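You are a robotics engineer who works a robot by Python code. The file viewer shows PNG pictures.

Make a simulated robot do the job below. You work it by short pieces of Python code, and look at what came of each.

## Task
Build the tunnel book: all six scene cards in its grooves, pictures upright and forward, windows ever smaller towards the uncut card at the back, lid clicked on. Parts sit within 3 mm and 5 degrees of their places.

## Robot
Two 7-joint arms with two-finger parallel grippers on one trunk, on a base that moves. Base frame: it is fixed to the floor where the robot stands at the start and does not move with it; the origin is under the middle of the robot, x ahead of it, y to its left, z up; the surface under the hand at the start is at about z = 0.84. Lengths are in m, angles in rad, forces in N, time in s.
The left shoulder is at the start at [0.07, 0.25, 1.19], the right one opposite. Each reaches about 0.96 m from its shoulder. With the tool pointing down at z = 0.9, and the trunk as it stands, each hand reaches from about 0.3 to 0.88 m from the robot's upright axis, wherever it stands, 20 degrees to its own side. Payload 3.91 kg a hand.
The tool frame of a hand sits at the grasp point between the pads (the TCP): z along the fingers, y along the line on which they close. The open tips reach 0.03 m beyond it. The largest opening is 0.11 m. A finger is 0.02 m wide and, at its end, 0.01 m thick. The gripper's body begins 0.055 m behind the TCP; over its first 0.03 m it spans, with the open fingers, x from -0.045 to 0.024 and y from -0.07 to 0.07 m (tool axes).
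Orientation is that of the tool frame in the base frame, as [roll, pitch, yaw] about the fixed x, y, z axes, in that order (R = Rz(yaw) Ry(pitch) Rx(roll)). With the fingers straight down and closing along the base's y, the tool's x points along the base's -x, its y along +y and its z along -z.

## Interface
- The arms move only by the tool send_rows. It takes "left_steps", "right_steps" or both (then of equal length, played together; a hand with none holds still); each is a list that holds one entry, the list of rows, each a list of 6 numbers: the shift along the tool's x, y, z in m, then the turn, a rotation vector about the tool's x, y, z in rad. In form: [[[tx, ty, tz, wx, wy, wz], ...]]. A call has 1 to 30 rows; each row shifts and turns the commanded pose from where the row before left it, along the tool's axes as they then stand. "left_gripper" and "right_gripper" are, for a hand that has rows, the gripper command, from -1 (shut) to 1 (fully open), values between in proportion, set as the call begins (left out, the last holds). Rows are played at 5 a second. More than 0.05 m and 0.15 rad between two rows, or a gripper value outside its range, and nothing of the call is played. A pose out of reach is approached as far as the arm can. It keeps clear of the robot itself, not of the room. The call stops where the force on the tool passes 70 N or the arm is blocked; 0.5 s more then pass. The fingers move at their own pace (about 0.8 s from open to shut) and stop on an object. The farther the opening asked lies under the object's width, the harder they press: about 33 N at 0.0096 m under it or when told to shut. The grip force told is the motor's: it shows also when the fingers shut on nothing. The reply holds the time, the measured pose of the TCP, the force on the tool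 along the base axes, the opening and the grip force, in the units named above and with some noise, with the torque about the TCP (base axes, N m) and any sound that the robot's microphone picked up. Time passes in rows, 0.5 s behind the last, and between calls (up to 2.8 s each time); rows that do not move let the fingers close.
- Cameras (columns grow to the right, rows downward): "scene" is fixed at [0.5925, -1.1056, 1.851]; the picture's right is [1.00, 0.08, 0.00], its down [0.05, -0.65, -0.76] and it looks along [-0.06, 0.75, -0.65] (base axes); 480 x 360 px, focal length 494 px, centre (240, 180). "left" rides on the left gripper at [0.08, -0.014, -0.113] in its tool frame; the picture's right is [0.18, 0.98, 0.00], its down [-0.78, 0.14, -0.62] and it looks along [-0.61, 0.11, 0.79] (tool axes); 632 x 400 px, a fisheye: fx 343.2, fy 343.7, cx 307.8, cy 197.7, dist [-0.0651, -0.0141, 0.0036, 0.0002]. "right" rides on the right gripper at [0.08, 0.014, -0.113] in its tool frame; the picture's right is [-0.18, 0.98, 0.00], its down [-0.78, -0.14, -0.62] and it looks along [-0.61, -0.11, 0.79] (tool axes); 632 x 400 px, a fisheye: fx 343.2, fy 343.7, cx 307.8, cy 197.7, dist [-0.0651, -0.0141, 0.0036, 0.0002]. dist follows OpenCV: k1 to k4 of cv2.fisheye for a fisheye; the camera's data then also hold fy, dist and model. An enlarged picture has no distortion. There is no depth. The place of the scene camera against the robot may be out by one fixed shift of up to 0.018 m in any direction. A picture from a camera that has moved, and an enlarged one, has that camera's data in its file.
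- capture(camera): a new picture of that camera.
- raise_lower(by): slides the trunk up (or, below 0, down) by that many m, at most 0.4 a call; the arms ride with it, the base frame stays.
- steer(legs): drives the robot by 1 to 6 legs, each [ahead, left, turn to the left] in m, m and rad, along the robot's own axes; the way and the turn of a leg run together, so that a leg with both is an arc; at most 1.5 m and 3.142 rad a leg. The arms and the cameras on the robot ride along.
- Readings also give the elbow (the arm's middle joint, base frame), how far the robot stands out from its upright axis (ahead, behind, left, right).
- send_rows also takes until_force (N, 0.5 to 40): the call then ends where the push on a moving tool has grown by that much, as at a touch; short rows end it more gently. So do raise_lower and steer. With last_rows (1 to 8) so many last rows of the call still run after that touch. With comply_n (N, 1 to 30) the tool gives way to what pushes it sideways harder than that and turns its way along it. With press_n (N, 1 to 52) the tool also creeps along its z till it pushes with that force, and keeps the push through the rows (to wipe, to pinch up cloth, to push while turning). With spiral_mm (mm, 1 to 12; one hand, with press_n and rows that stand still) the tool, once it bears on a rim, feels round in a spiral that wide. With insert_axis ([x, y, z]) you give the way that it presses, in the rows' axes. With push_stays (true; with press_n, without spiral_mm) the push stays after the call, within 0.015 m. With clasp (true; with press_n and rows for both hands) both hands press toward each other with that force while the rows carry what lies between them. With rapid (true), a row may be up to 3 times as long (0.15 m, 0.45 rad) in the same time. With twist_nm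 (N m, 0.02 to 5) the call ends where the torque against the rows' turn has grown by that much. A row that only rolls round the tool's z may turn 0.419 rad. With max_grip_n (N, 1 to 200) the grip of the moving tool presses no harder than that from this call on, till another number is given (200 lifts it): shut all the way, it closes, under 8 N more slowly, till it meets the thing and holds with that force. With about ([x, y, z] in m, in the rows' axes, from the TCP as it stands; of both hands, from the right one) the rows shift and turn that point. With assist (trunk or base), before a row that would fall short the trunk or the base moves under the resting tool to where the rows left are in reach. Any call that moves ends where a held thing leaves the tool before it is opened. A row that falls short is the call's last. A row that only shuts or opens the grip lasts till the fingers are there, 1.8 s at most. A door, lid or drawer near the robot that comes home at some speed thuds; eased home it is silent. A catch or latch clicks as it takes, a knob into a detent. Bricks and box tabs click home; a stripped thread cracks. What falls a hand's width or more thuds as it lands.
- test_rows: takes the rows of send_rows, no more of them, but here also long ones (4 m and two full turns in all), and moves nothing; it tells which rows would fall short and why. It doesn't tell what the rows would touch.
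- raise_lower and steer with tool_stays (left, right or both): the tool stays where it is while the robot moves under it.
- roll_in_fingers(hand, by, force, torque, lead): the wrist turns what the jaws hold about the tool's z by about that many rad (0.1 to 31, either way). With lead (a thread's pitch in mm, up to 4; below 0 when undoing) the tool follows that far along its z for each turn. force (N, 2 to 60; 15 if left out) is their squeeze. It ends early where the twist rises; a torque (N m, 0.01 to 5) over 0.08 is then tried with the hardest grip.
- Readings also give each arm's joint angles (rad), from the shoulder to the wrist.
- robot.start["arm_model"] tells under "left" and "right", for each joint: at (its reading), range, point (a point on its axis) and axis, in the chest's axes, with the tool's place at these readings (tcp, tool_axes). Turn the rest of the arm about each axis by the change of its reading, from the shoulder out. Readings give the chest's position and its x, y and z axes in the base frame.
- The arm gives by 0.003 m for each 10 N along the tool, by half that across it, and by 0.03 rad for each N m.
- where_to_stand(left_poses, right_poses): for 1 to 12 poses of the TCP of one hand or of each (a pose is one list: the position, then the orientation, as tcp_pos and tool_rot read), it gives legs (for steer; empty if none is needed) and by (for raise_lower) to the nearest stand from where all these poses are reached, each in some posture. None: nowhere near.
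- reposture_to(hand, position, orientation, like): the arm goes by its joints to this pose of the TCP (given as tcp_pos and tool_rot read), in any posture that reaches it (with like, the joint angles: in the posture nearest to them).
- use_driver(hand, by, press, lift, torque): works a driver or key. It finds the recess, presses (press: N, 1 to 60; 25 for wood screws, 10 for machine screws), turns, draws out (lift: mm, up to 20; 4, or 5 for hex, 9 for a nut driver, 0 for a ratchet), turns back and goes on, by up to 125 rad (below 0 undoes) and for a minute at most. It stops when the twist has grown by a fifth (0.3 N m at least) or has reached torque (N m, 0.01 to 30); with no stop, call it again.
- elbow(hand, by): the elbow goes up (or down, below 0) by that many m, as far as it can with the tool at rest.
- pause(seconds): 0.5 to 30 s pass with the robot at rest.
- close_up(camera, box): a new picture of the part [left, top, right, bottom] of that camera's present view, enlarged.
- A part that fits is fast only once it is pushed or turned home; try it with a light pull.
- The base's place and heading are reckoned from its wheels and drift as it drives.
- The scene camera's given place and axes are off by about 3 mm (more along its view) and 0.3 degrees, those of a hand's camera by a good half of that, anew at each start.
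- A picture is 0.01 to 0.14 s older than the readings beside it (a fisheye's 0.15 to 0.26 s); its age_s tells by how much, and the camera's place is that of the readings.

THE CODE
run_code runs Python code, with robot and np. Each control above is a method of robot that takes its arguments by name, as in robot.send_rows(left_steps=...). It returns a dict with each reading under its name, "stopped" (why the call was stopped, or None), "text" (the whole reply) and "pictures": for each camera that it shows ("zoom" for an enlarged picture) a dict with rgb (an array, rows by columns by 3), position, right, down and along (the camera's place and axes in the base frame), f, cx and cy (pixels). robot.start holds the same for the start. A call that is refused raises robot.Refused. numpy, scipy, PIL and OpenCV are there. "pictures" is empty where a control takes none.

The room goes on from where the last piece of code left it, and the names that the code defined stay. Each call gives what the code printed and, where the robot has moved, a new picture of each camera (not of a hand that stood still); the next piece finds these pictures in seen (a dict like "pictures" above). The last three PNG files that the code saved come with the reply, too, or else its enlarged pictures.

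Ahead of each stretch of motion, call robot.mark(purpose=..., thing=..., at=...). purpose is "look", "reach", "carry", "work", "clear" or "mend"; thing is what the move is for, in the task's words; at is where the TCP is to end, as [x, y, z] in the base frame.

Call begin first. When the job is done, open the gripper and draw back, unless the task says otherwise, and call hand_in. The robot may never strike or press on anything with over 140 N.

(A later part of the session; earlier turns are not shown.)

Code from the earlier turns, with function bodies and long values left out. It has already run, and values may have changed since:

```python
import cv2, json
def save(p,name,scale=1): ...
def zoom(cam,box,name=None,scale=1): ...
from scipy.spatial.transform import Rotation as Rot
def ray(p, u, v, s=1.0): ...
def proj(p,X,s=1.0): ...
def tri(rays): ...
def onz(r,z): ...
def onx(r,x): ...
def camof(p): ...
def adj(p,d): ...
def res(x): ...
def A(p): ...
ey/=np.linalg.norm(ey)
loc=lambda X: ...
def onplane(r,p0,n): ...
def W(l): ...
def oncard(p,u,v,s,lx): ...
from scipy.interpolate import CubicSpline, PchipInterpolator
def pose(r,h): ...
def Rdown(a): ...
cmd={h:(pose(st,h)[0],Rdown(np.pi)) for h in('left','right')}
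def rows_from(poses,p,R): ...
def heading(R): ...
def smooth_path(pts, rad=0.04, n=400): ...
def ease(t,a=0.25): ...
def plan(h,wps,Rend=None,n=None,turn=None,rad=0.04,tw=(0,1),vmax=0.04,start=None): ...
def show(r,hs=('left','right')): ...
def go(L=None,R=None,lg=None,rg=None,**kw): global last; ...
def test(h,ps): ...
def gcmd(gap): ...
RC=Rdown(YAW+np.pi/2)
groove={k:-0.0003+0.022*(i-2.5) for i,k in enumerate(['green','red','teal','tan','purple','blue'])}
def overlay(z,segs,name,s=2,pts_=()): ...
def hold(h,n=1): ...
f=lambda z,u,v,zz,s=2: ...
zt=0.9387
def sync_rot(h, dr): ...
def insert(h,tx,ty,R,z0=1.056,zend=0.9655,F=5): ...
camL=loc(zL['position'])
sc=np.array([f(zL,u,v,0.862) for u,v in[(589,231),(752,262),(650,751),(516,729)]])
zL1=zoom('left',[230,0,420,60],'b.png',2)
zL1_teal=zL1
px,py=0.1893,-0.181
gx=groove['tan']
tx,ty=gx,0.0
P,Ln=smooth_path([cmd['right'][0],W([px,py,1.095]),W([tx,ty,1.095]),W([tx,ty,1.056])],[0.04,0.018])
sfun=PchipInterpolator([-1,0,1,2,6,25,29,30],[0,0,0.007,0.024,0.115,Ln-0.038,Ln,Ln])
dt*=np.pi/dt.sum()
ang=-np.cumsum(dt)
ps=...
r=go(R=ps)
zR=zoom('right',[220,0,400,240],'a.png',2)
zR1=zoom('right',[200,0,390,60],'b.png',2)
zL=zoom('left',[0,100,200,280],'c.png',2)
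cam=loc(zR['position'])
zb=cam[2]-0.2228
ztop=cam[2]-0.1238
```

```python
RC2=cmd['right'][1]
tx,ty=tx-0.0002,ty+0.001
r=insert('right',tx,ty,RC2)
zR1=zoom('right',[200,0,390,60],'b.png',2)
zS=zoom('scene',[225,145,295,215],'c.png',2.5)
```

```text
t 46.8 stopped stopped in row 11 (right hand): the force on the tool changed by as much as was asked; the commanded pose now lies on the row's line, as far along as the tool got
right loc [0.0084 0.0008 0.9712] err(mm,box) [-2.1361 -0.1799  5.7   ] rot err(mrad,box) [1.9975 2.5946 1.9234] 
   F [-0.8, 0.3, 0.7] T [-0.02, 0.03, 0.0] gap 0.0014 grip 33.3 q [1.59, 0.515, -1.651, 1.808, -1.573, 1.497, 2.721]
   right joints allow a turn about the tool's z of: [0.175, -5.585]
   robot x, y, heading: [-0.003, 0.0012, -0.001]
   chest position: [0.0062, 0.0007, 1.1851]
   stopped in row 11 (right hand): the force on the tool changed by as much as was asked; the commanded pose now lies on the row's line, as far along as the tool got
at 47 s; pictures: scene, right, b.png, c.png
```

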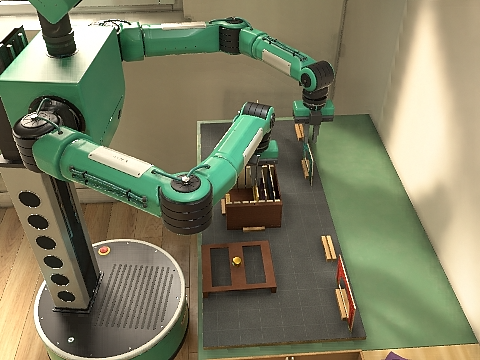

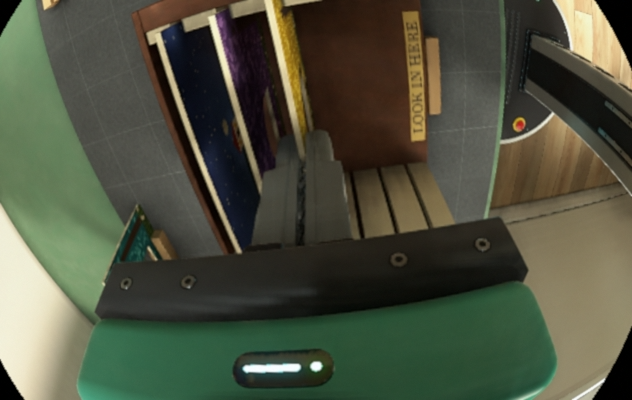

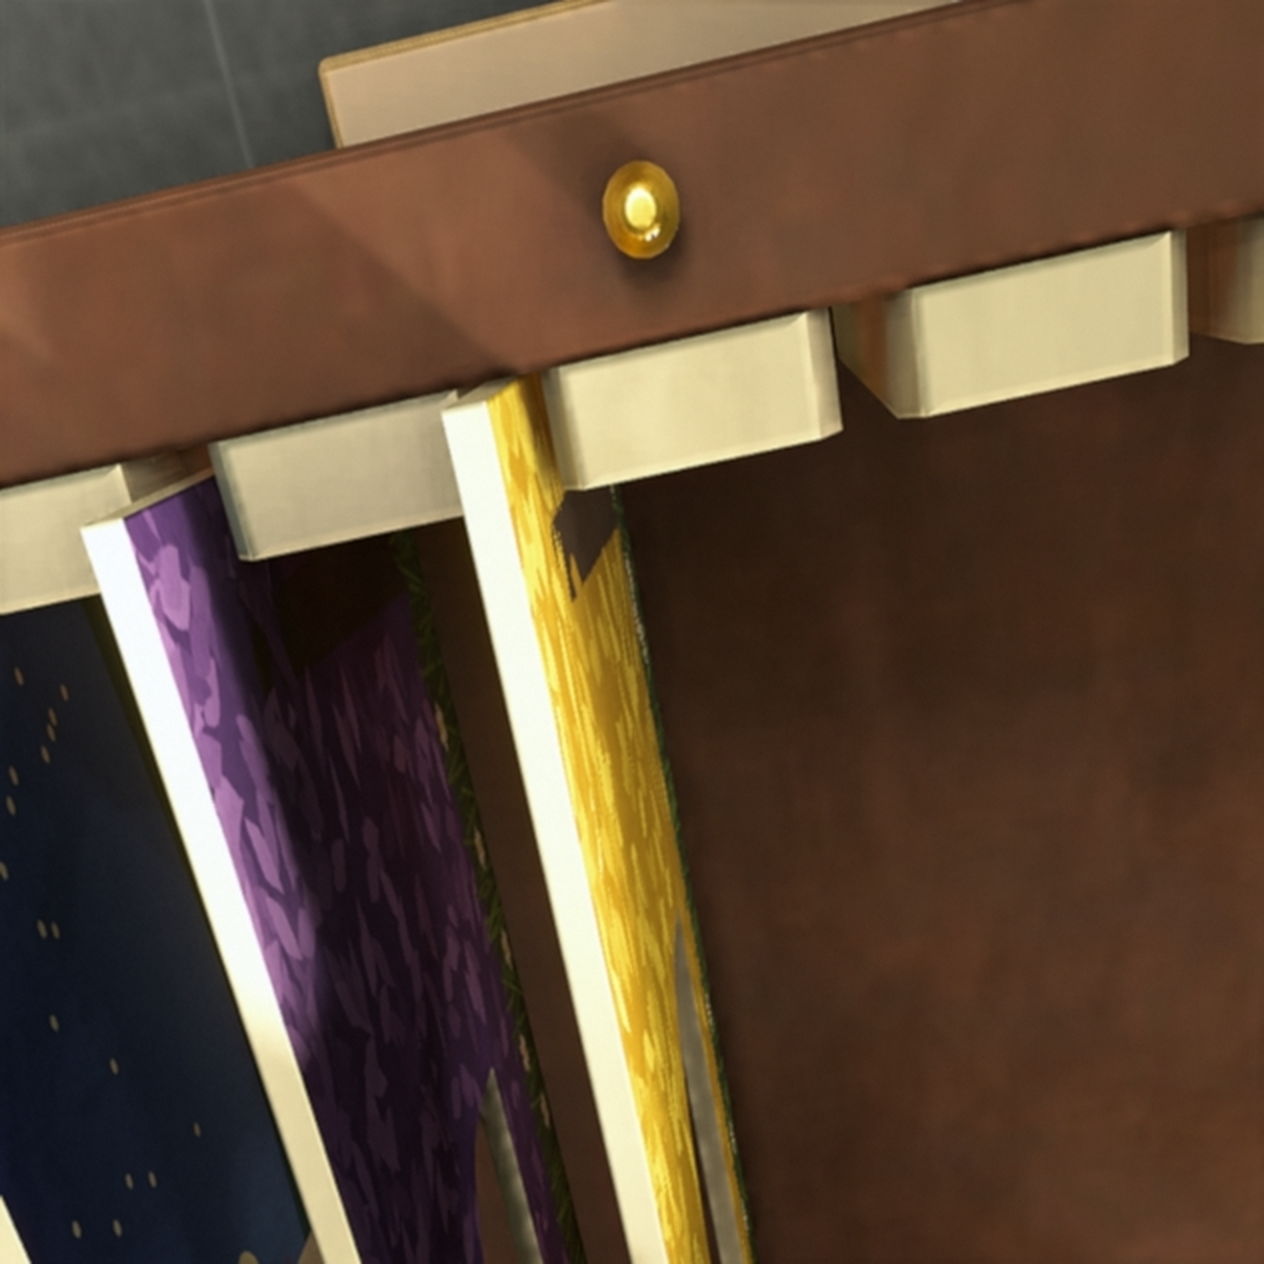

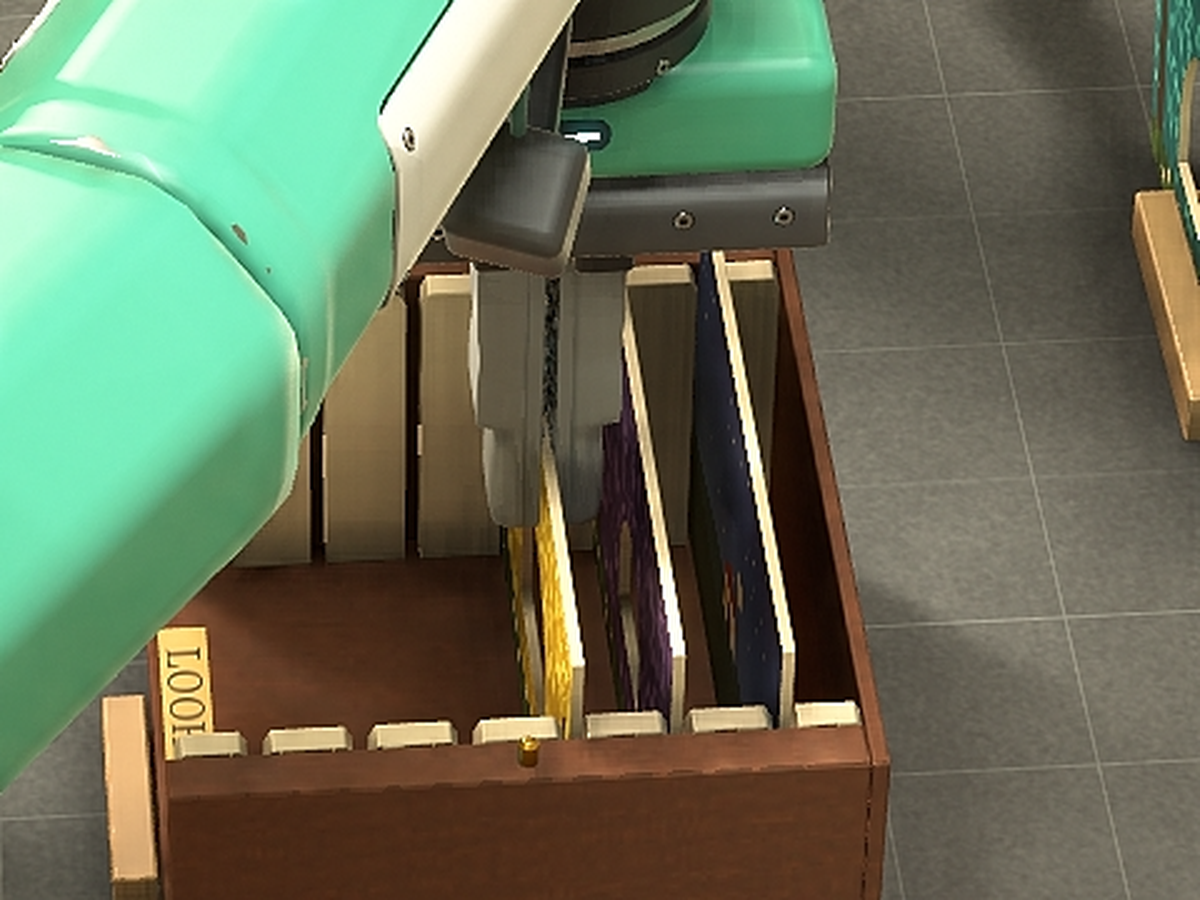

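```python
z=zoom('left',[230,0,420,60])
g=lambda p:cv2.cvtColor(p['rgb'],cv2.COLOR_RGB2GRAY).astype(np.float32)
m=cv2.matchTemplate(g(z),g(zL1_teal)[140:230,280:360],cv2.TM_CCOEFF_NORMED); _,mv,_,ml=cv2.minMaxLoc(m)
print('teal shift px',ml[0]-280,ml[1]-140,mv)
assert abs(ml[0]-280)<7
test('right',[(W([tx,ty,1.03]),RC2),(W([0.19,-0.355,1.03]),RC2),(W([0.19,-0.355,0.96]),RC2),(W([0.19,-0.355,1.095]),RC2),(W([groove['red'],0,1.095]),RC2),(W([groove['red'],0,0.967]),RC2)])
robot.mark(purpose='clear',thing='yellow scene card',at=list(W([tx,ty,1.01])))
r=go(R=hold('right',1),rg=gcmd(0.0145))
px,py=0.1886,0.1485
robot.mark(purpose='reach',thing='teal scene card (left hand), red scene card next (right hand)',at=list(W([px,py,0.960])))
Rp=plan('right',[W([tx,ty,1.03]),W([0.1895,-0.355,1.03]),W([0.1895,-0.355,0.998])],rad=[0.03,0.03],n=15)
Lp=hold('left',10)+plan('left',[W([px,py,0.960])],RC,n=5)
r=go(L=Lp,R=Rp)
r=go(L=hold('left',1),lg=-1)
assert 0.0005<r['left_finger_gap']<0.004
gx=groove['teal']; tx,ty=gx-0.0005,-0.0007
robot.mark(purpose='carry',thing='teal scene card into the third groove',at=list(W([tx,ty,0.969])))
ps=plan('left',[W([px,py,1.095]),W([tx,ty,1.095]),W([tx,ty,1.056])],rad=[0.03,0.016],n=17)
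r=go(L=ps+[ps[-1]])
zL=zoom('left',[220,0,400,240],'a.png',2)
zL1=zoom('left',[230,0,420,60],'b.png',2)
zS=zoom('scene',[232,155,282,208],'c.png',3)
print(loc(zL['position']))
```

```text
teal shift px 0 -1 0.9950574040412903
every row is in reach
t 47.3 stopped None
right loc [0.0093 0.0022 0.9701] err(mm,box) [-1.2324  1.2069 -0.8   ] rot err(mrad,box) [1.9956 4.5946 1.9254] 
   F [-0.2, 0.8, -0.5] T [0.02, -0.02, -0.01] gap 0.0142 grip 0.0 q [1.59, 0.513, -1.651, 1.806, -1.573, 1.499, 2.721]
   right joints allow a turn about the tool's z of: [0.175, -5.585]
   robot x, y, heading: [-0.003, 0.0012, -0.001]
   chest position: [0.0063, 0.0008, 1.1851]
t 50.9 stopped None
left loc [0.1862 0.1487 0.9577] err(mm,box) [-2.4083  0.2164 -2.3   ] rot err(mrad,box) [-1.001   0.591   3.3278] 
   F [1.0, -0.1, 1.2] T [-0.04, 0.06, -0.04] gap 0.0145 grip 0.1 q [1.478, 0.34, -1.499, 1.227, 1.473, -1.576, -0.545]
right loc [ 0.188  -0.3549  0.9979] err(mm,box) [-1.5069  0.0741 -0.1   ] rot err(mrad,box) [1.9956 4.5946 1.9254] 
   F [0.1, 0.8, 0.3] T [0.01, 0.01, 0.02] gap 0.0142 grip 0.0 q [1.595, 0.613, -1.607, 0.822, -1.541, 1.566, 1.637]
   left joints allow a turn about the tool's z of: [2.443, -3.491]
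   right joints allow a turn about the tool's z of: [1.396, -4.538]
   robot x, y, heading: [-0.003, 0.0012, -0.001]
   chest position: [0.0058, -0.0006, 1.1859]
t 51.4 stopped None
left loc [0.1869 0.1491 0.9591] err(mm,box) [-1.7441  0.6272 -0.9   ] rot err(mrad,box) [-0.999  -0.5943  3.3284] 
   F [0.9, 0.4, 0.1] T [0.05, -0.12, 0.02] gap 0.0012 grip 32.8 q [1.478, 0.34, -1.499, 1.227, 1.471, -1.576, -0.545]
   left joints allow a turn about the tool's z of: [2.443, -3.491]
   robot x, y, heading: [-0.003, 0.0012, -0.001]
   chest position: [0.006, -0.0005, 1.1859]
t 55.3 stopped None
left loc [-0.0142  0.0004  1.055 ] err(mm,box) [-2.4207  1.0869 -1.    ] rot err(mrad,box) [-1.0043  2.591   3.3268] 
   F [-0.3, 0.1, -0.1] T [-0.02, 0.0, 0.01] gap 0.0011 grip 33.0 q [1.606, 0.126, -1.461, 1.592, 1.606, -1.684, 0.044]
   left joints allow a turn about the tool's z of: [2.967, -2.967]
   robot x, y, heading: [-0.003, 0.0012, -0.001]
   chest position: [0.0059, -0.003, 1.1903]
[-0.0275  0.0799  1.1694]
at 55 s; pictures: scene, right, left, a.png, b.png, c.png
```

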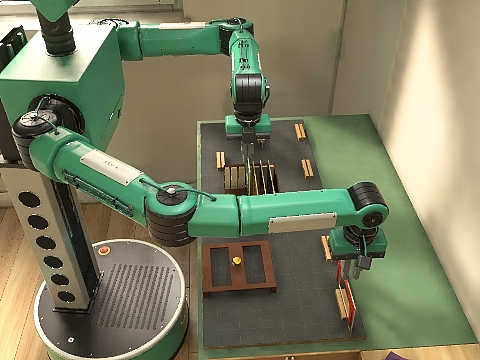

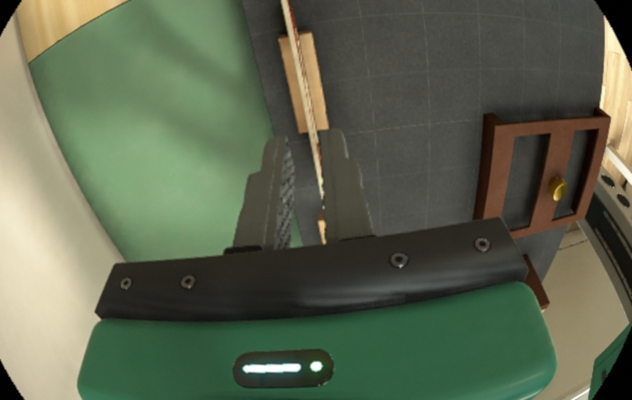

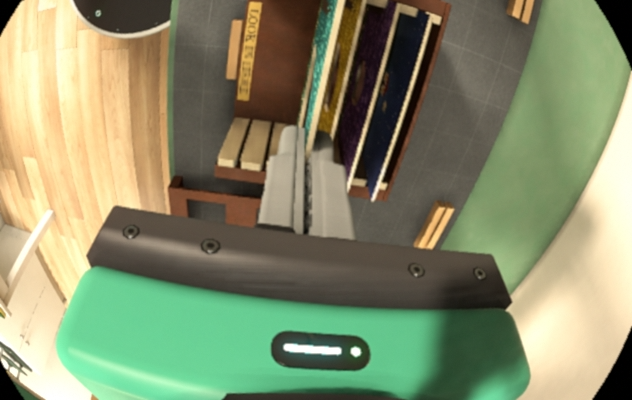

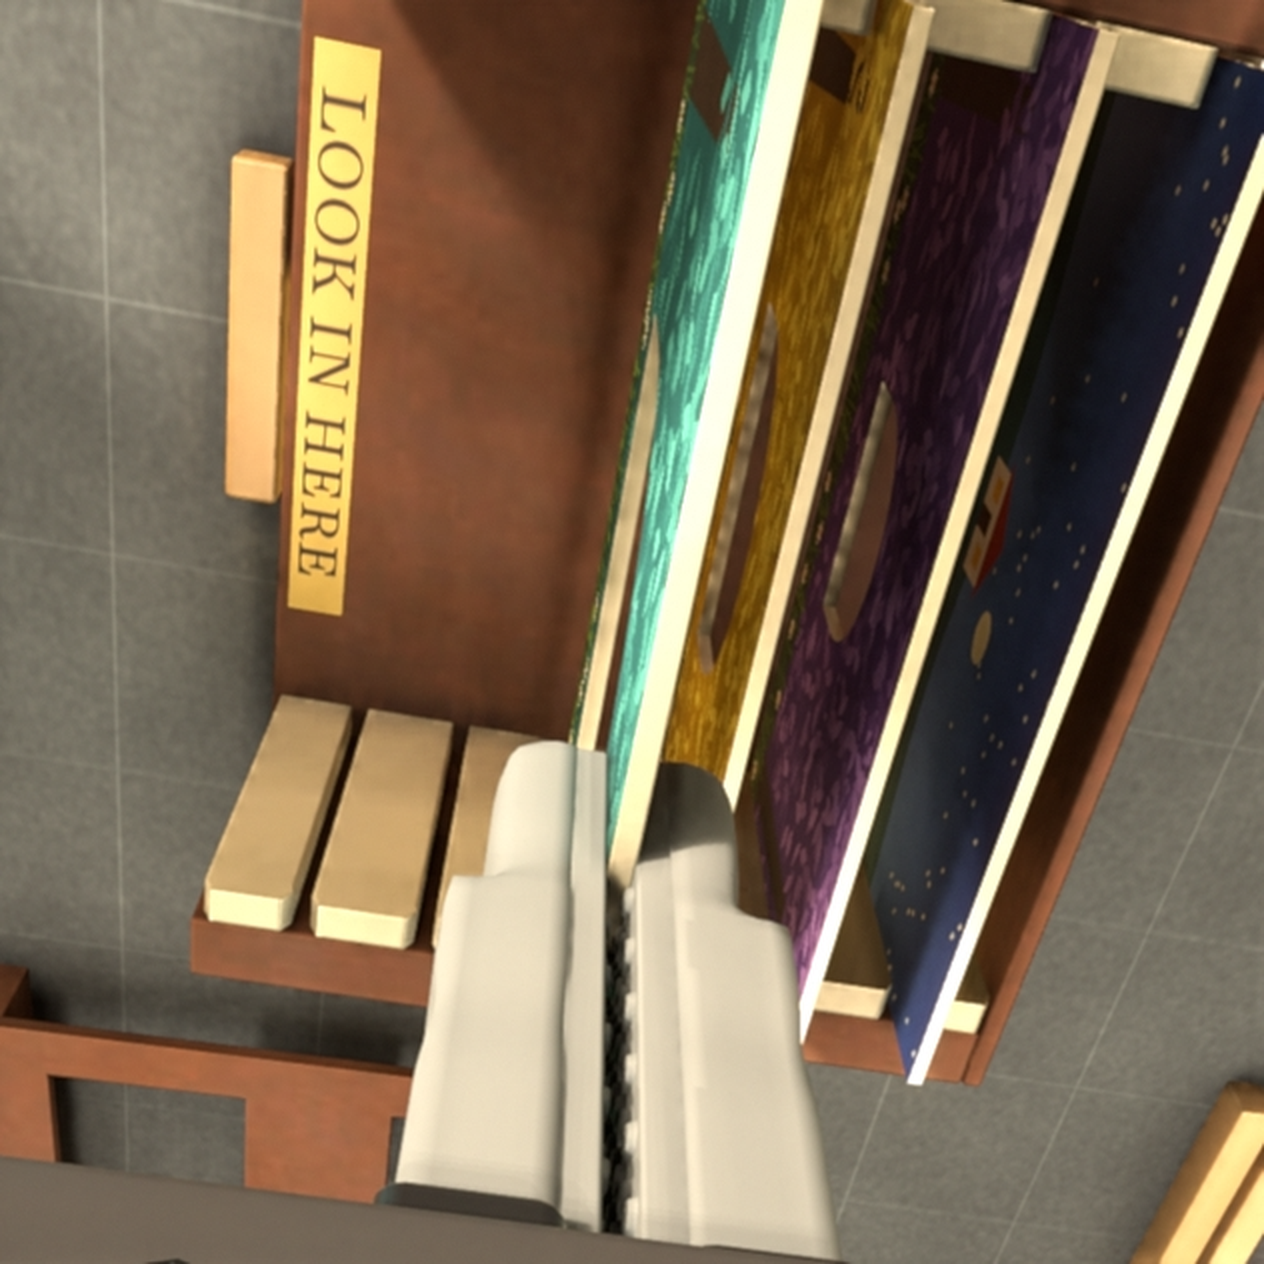

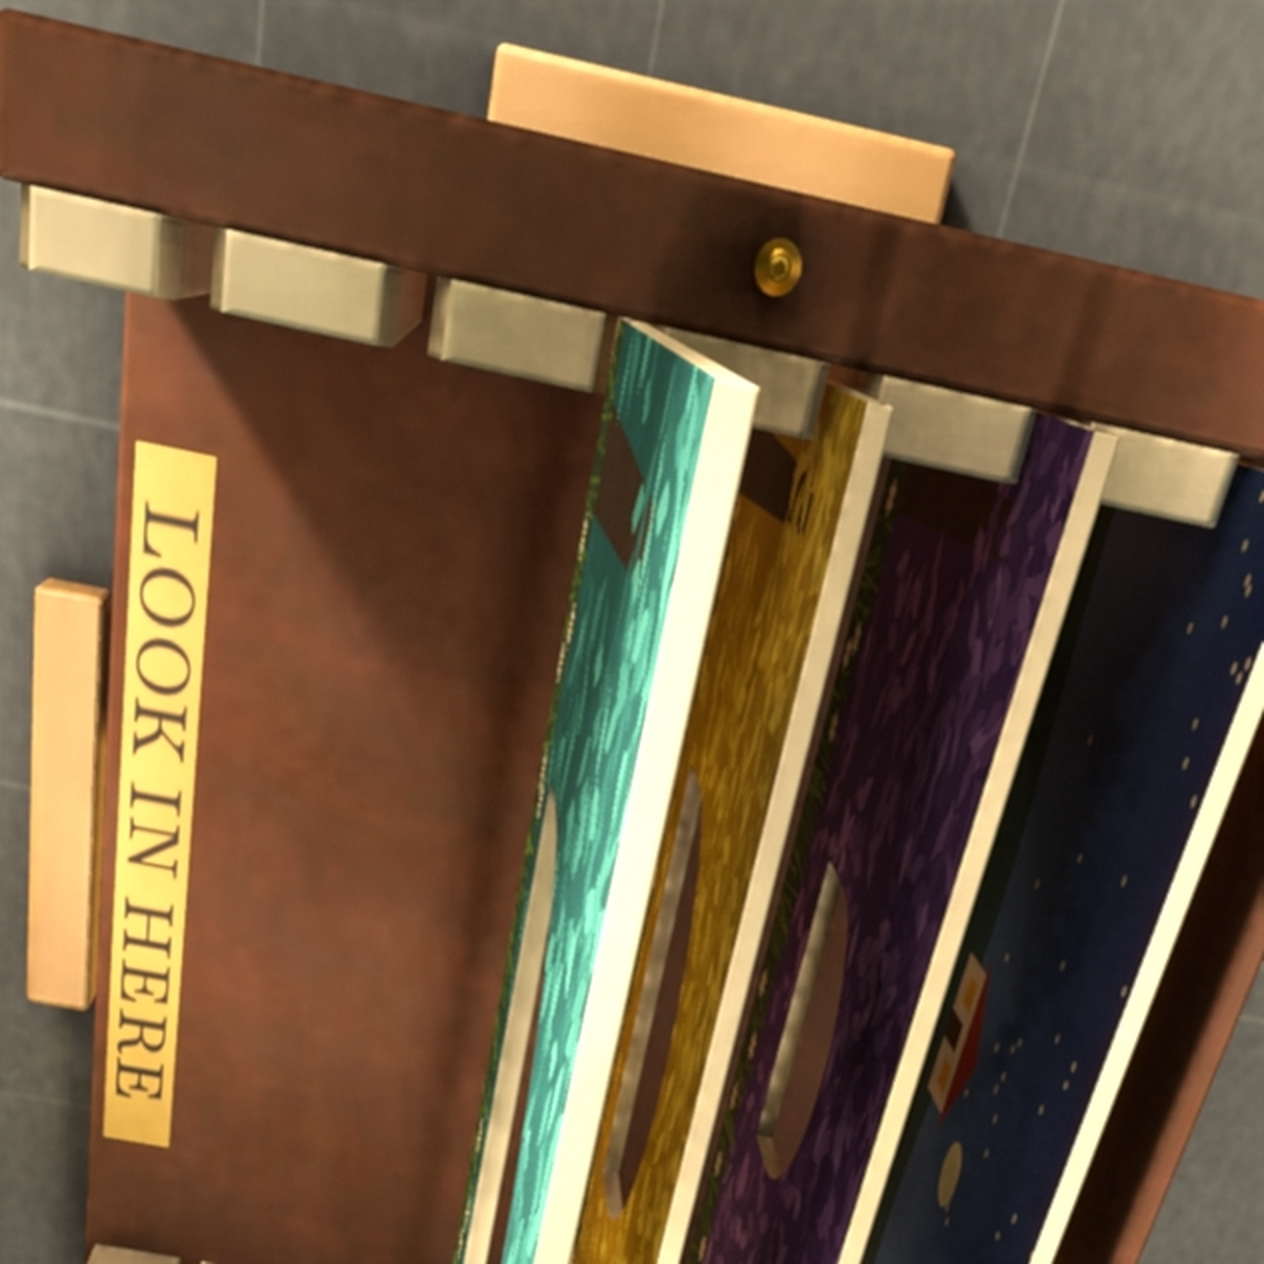

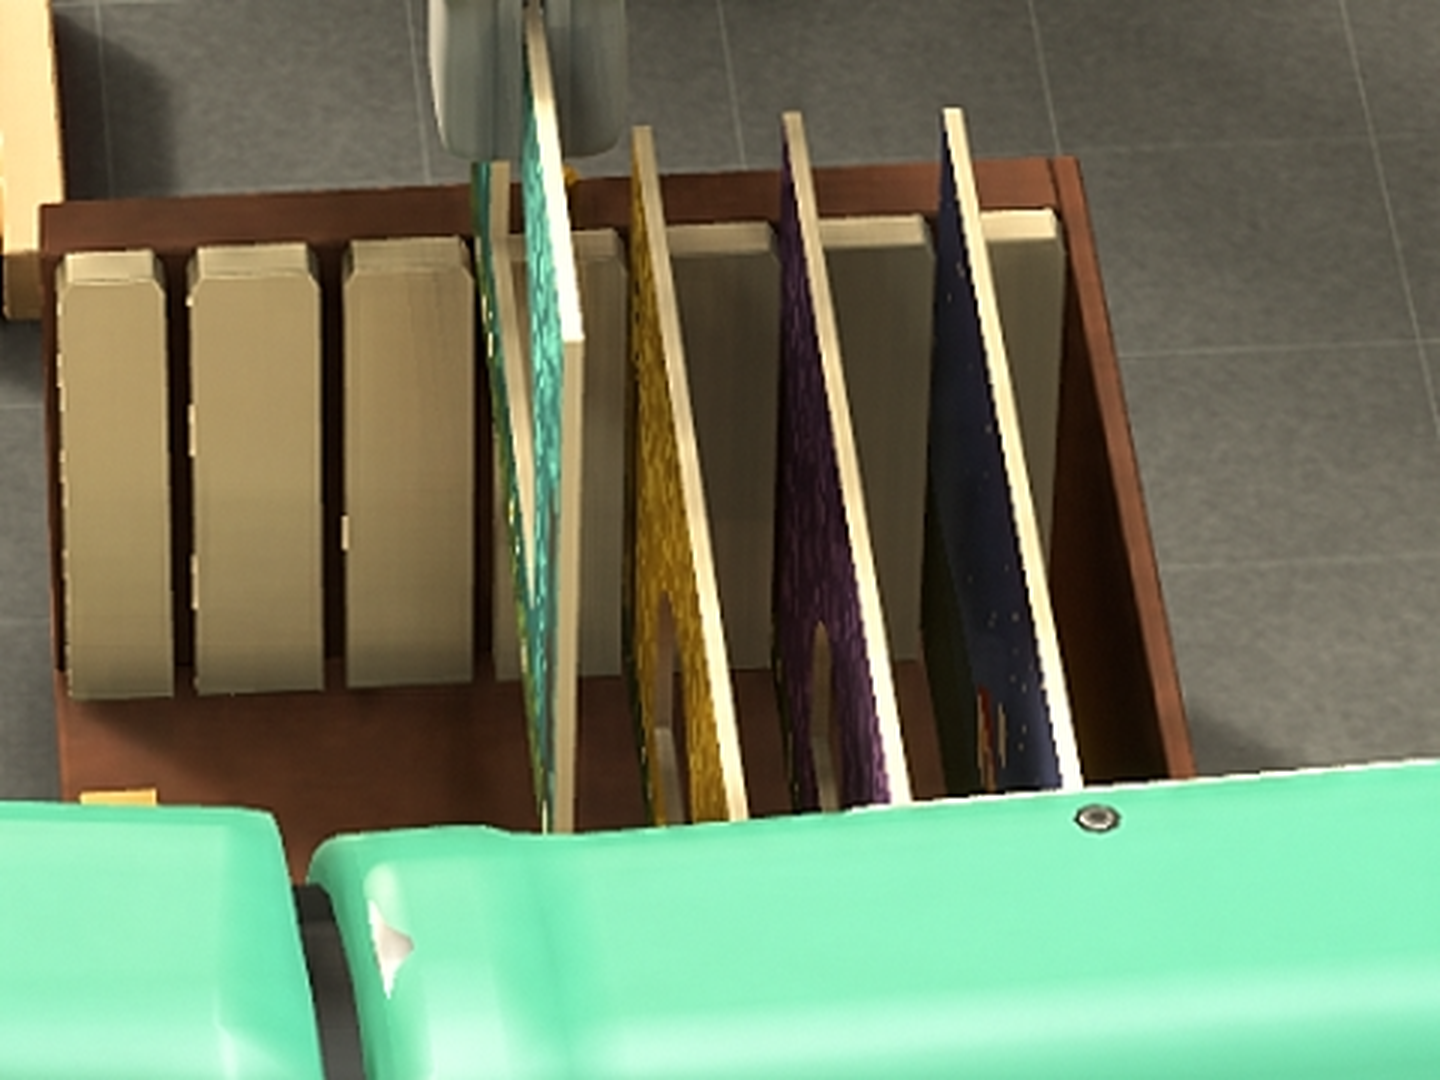

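```python
tx,ty=tx+0.0008,ty-0.001
r=insert('left',tx,ty,RC,zend=0.965)
zL1=zoom('left',[230,0,420,60],'c.png',1.5)
zR=zoom('right',[220,0,400,240],'a.png',2)
zR1=zoom('right',[200,0,390,60],'b.png',2)
zlid3=zoom('right',[465,100,615,245])
```

```text
t 59.8 stopped stopped in row 11 (left hand): the force on the tool changed by as much as was asked; the commanded pose now lies on the row's line, as far along as the tool got
left loc [-0.0122 -0.0017  0.9695] err(mm,box) [-1.1962 -0.0182  4.5   ] rot err(mrad,box) [1.999  0.596  3.3287] 
   F [0.0, -0.5, -1.1] T [0.01, 0.01, 0.02] gap 0.0011 grip 33.3 q [1.485, 0.126, -1.539, 1.592, 1.484, -1.592, 0.037]
   left joints allow a turn about the tool's z of: [2.967, -2.967]
   robot x, y, heading: [-0.003, 0.0012, -0.001]
   chest position: [0.0058, -0.003, 1.1902]
   stopped in row 11 (left hand): the force on the tool changed by as much as was asked; the commanded pose now lies on the row's line, as far along as the tool got
at 60 s; pictures: scene, left, c.png, a.png, b.png
```

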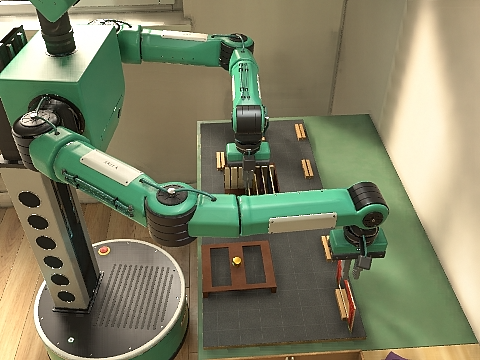

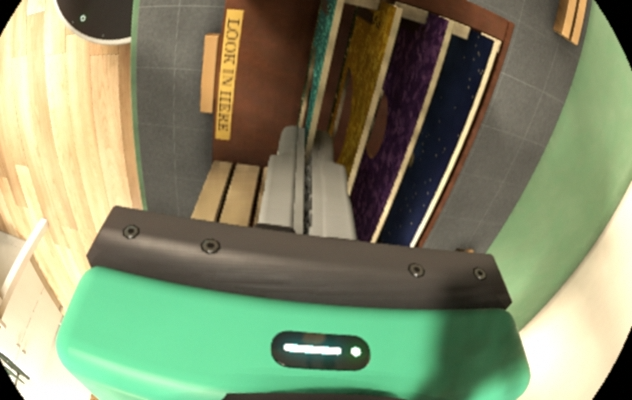

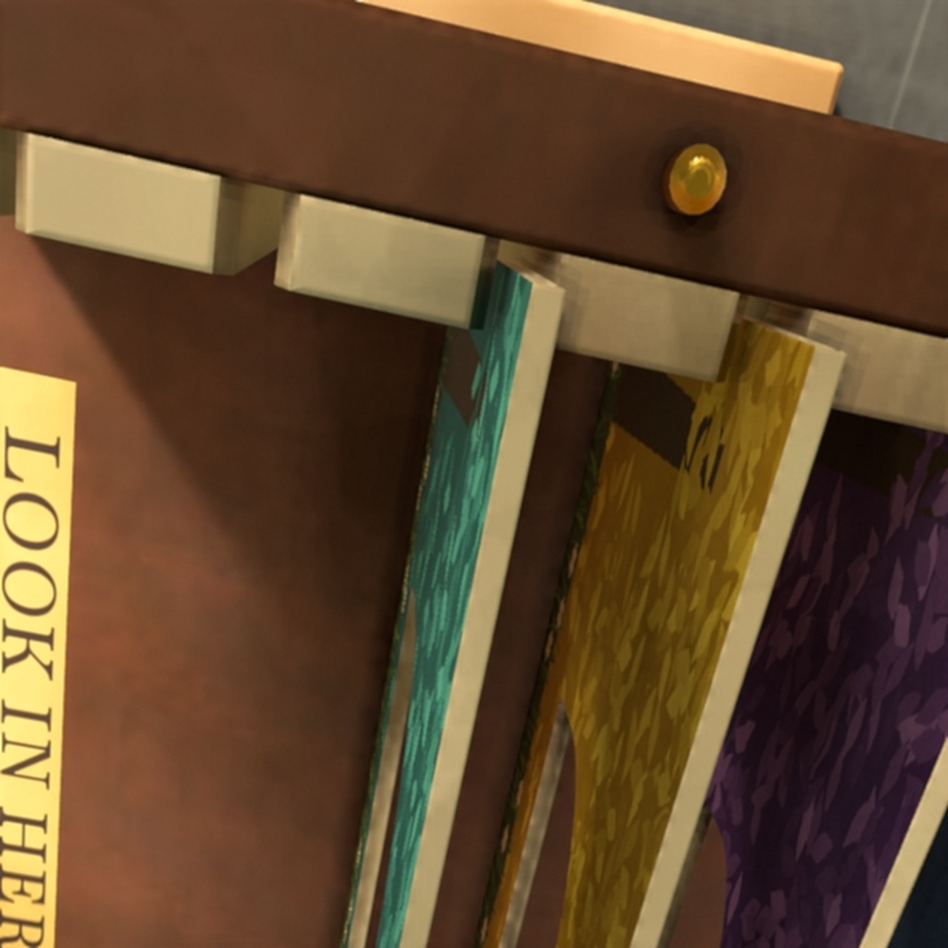

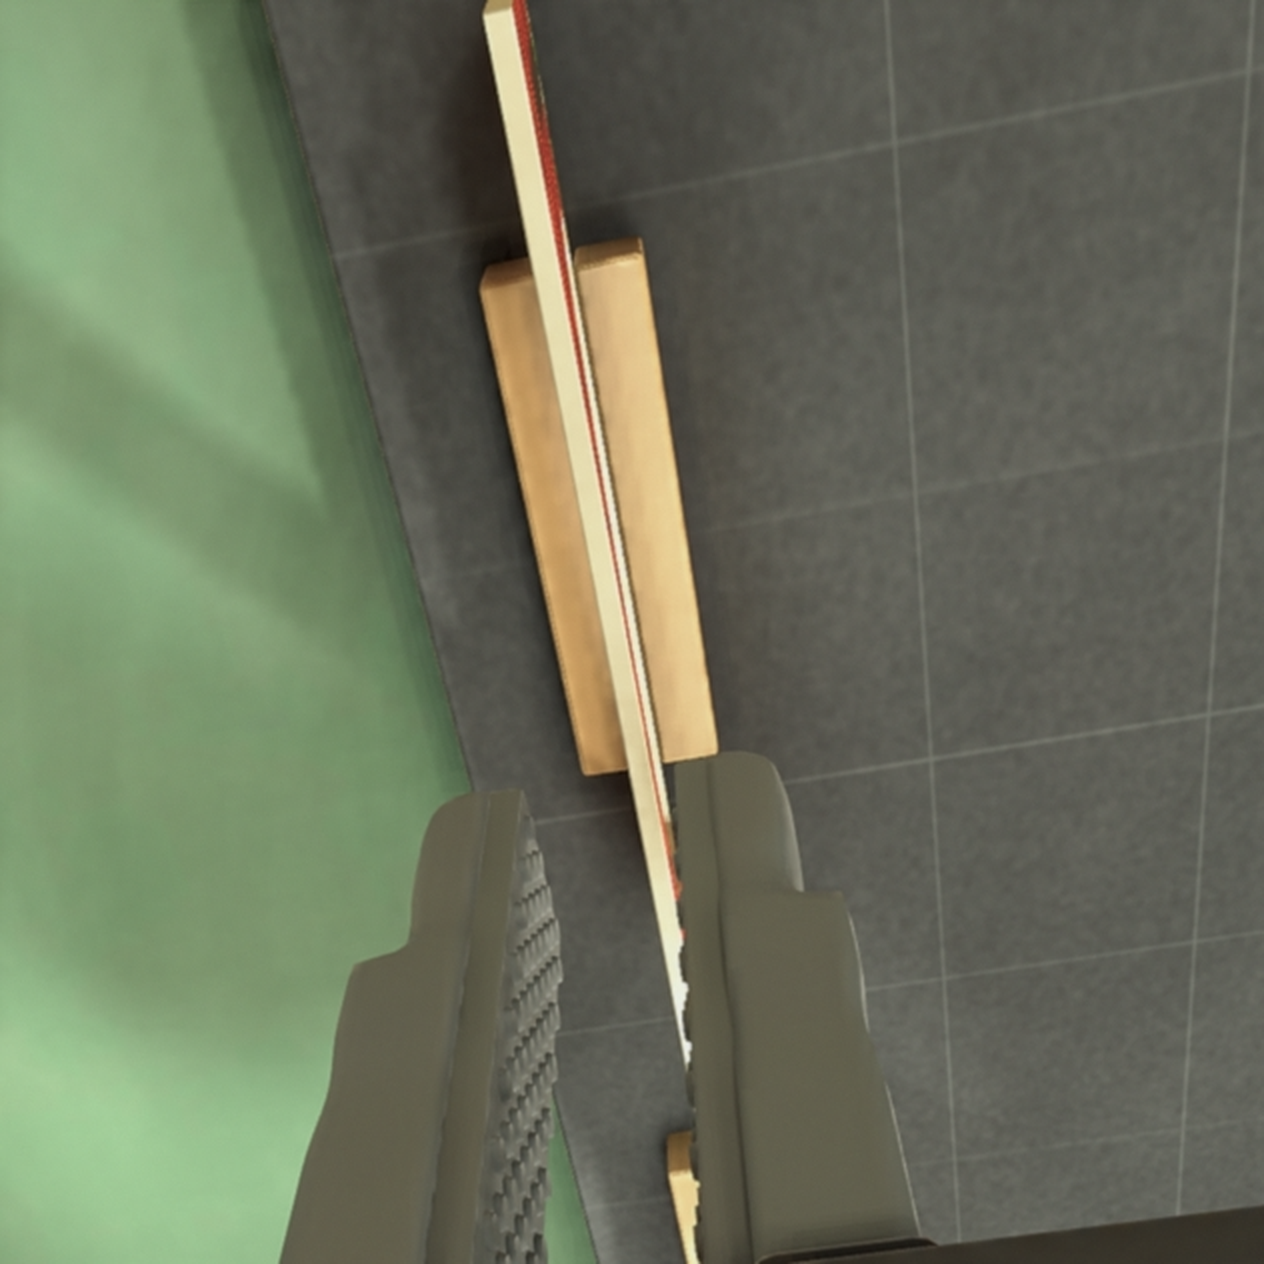

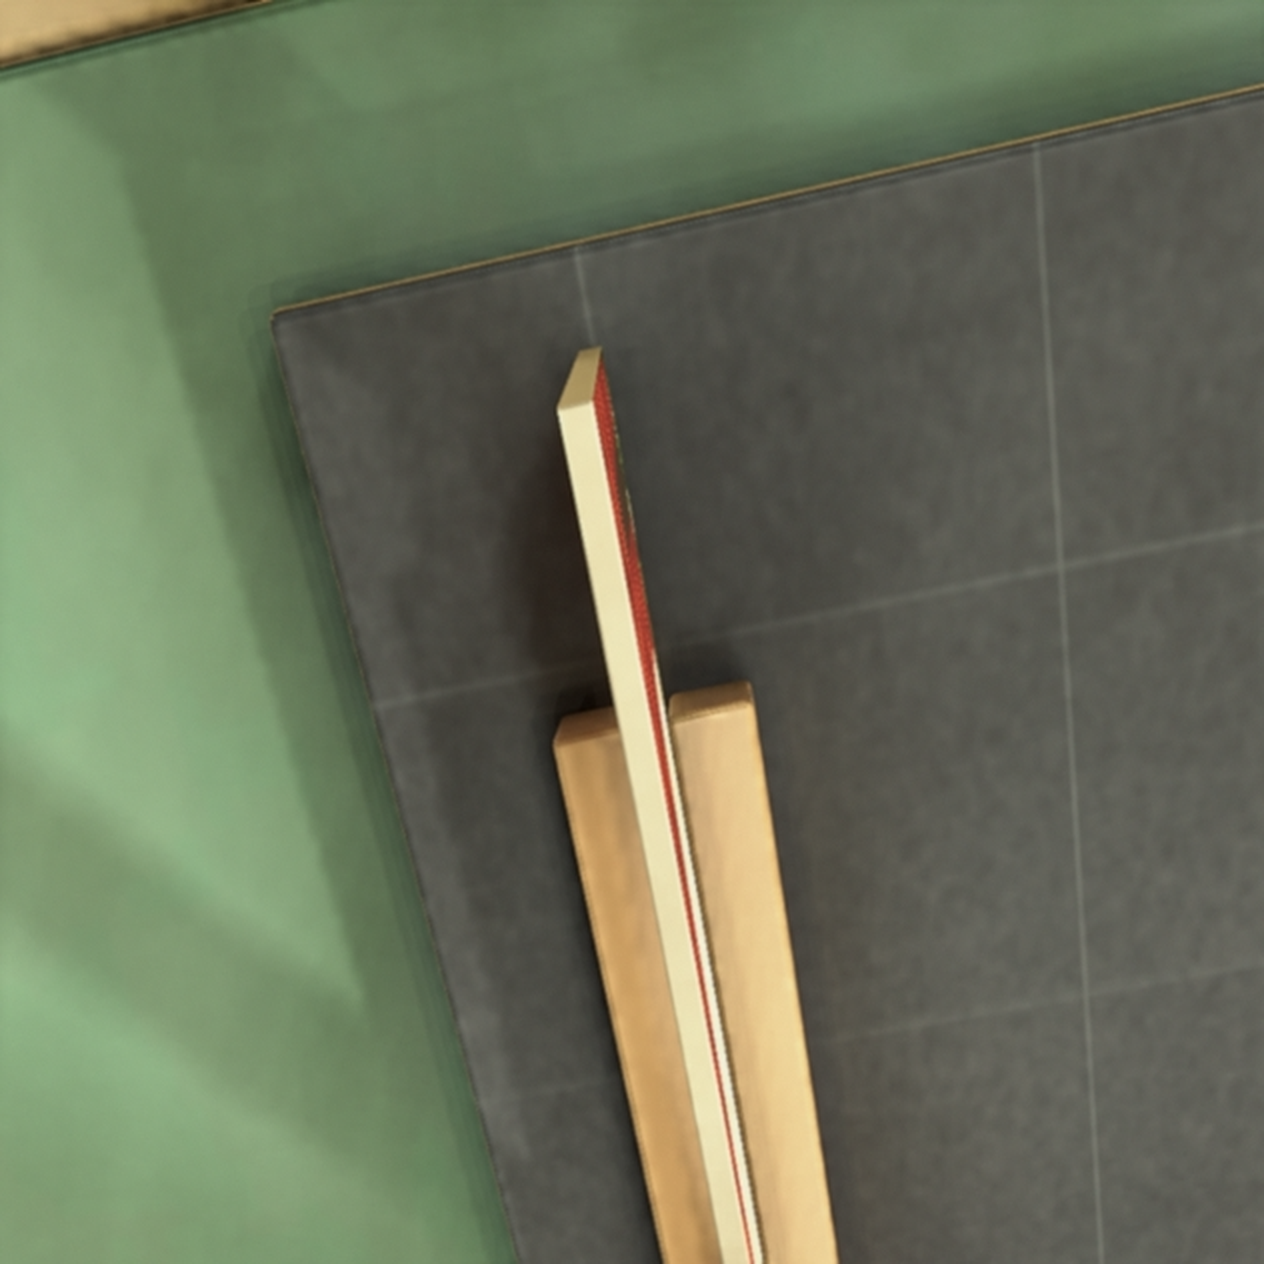

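```python
cam=loc(zR['position'])
sc=np.array([f(zR,u,v,0.862) for u,v in[(480,289),(644,255),(718,753),(583,775)]]); print('stand rel',sc-cam,sc.mean(0)-cam)
print('top',[f(zR1,u,v,0.95)-cam for u,v in[(558,409),(594,402),(724,1262),(749,1262)]])
print('window',f(zR,571,245,0.869)-cam,f(zR,671,822,0.869)-cam)
save(zlid3,'a.png',2)
```

```text
stand rel [[ 0.0281  0.0437 -0.2479]
 [ 0.0037  0.0436 -0.2479]
 [ 0.004   0.1236 -0.2479]
 [ 0.0282  0.1236 -0.2479]] [ 0.016   0.0836 -0.2479]
top [array([ 0.0129,  0.0073, -0.1599]), array([ 0.0103,  0.0074, -0.1599]), array([ 0.0128,  0.0727, -0.1599]), array([ 0.0105,  0.0731, -0.1599])]
window [ 0.0134  0.0393 -0.2409] [ 0.0139  0.1318 -0.2409]
at 60 s; pictures: a.png
```

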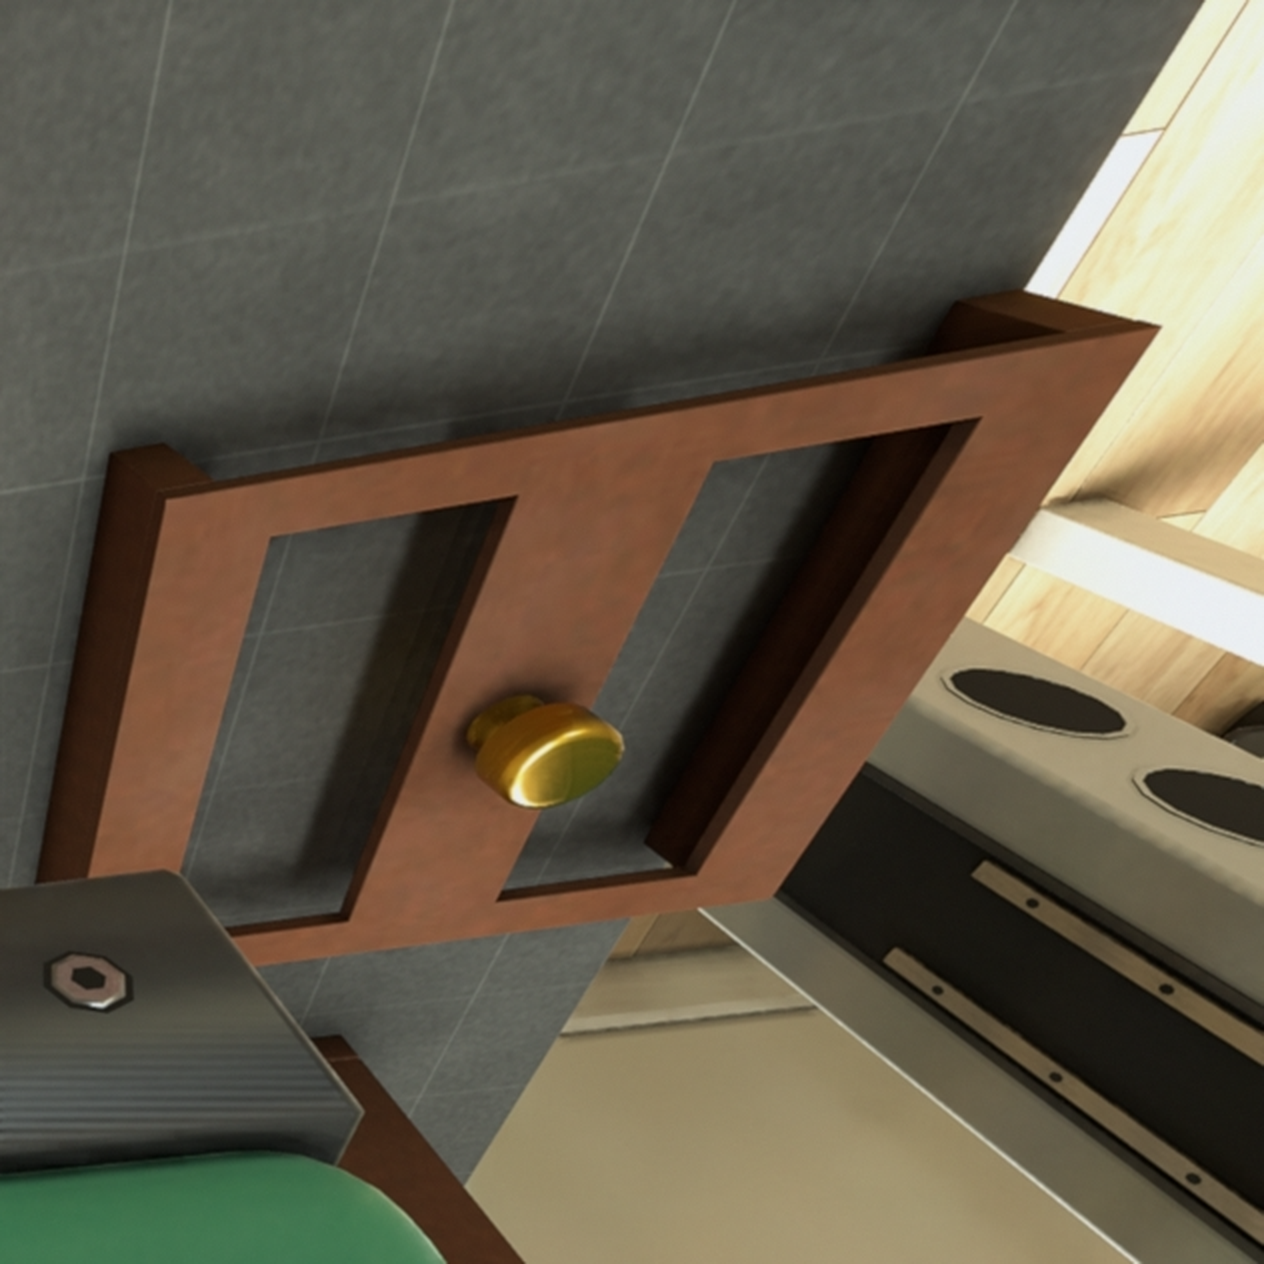

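```python
robot.mark(purpose='clear',thing='teal scene card',at=list(W([tx,ty,1.01])))
r=go(L=hold('left',1),lg=gcmd(0.0145))
px,py=0.1908,-0.3525
robot.mark(purpose='reach',thing='red scene card (right hand), green scene card next (left hand)',at=list(W([px,py,0.960])))
Lp=plan('left',[W([tx,ty,1.03]),W([0.0575,0.3435,1.03]),W([0.0575,0.3435,0.998])],rad=[0.03,0.03],n=14)
Rp=hold('right',9)+plan('right',[W([px,py,0.960])],RC2,n=5)
r=go(L=Lp,R=Rp)
r=go(R=hold('right',1),rg=-1)
assert 0.0005<r['right_finger_gap']<0.004
gx=groove['red']; tx,ty=gx-0.0002,0.001
robot.mark(purpose='carry',thing='red scene card into the second groove',at=list(W([tx,ty,0.969])))
ps=plan('right',[W([px,py,1.095]),W([tx,ty,1.095]),W([tx,ty,1.056])],rad=[0.05,0.016],n=20)
r=go(R=ps+[ps[-1]])
zR=zoom('right',[220,0,400,240],'a.png',2)
zR1=zoom('right',[200,0,390,60],'b.png',2)
zS=zoom('scene',[222,155,272,208],'c.png',3)
print(loc(zR['position']))
```

```text
t 60.3 stopped None
left loc [-0.012  -0.0017  0.9694] err(mm,box) [-0.9982 -0.0463  0.2   ] rot err(mrad,box) [1.999  0.596  3.3287] 
   F [0.3, 0.4, 0.7] T [-0.02, 0.01, 0.03] gap 0.0142 grip 0.1 q [1.485, 0.124, -1.539, 1.59, 1.484, -1.593, 0.037]
   left joints allow a turn about the tool's z of: [2.967, -2.967]
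   robot x, y, heading: [-0.003, 0.0012, -0.001]
   chest position: [0.0059, -0.0031, 1.1903]
t 64.2 stopped None
left loc [0.0558 0.3424 0.9979] err(mm,box) [-1.6988 -1.0563 -0.1   ] rot err(mrad,box) [1.9957 2.596  3.3307] 
   F [0.3, 0.0, 0.0] T [0.0, 0.01, -0.05] gap 0.0142 grip 0.0 q [1.459, 0.93, -1.438, 1.918, 1.52, -1.634, -0.447]
right loc [ 0.189  -0.352   0.9594] err(mm,box) [-1.7916  0.4601 -0.6   ] rot err(mrad,box) [1.9956 4.5946 1.9254] 
   F [-0.4, -0.1, 0.0] T [0.01, 0.02, 0.01] gap 0.0142 grip 0.0 q [1.527, 0.6, -1.604, 0.803, -1.557, 1.503, 1.632]
   left joints allow a turn about the tool's z of: [2.443, -3.316]
   right joints allow a turn about the tool's z of: [1.396, -4.538]
   robot x, y, heading: [-0.003, 0.0012, -0.001]
   chest position: [0.0057, -0.0002, 1.1935]
t 64.8 stopped None
right loc [ 0.1888 -0.3526  0.961 ] err(mm,box) [-1.9749 -0.1199  1.    ] rot err(mrad,box) [-1.0067  4.5912  2.9185] 
   F [0.5, 0.8, -0.1] T [0.02, 0.04, 0.0] gap 0.0016 grip 33.6 q [1.527, 0.6, -1.604, 0.805, -1.557, 1.504, 1.632]
   right joints allow a turn about the tool's z of: [1.396, -4.538]
   robot x, y, heading: [-0.003, 0.0012, -0.001]
   chest position: [0.0057, -0.0002, 1.1935]
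t 70.1 stopped None
right loc [-0.0371  0.0008  1.0555] err(mm,box) [-3.589  -0.1981 -0.5   ] rot err(mrad,box) [-1.0067  4.5912  2.9185] 
   F [-0.9, 0.0, -0.1] T [0.0, -0.02, 0.03] gap 0.0016 grip 32.9 q [1.684, 0.564, -1.552, 1.946, -1.452, 1.611, 2.813]
   right joints allow a turn about the tool's z of: [0.175, -5.76]
   robot x, y, heading: [-0.003, 0.0012, -0.001]
   chest position: [0.0053, 0.0008, 1.1903]
[-0.0503 -0.0767  1.1673]
at 70 s; pictures: scene, right, left, a.png, b.png, c.png
```

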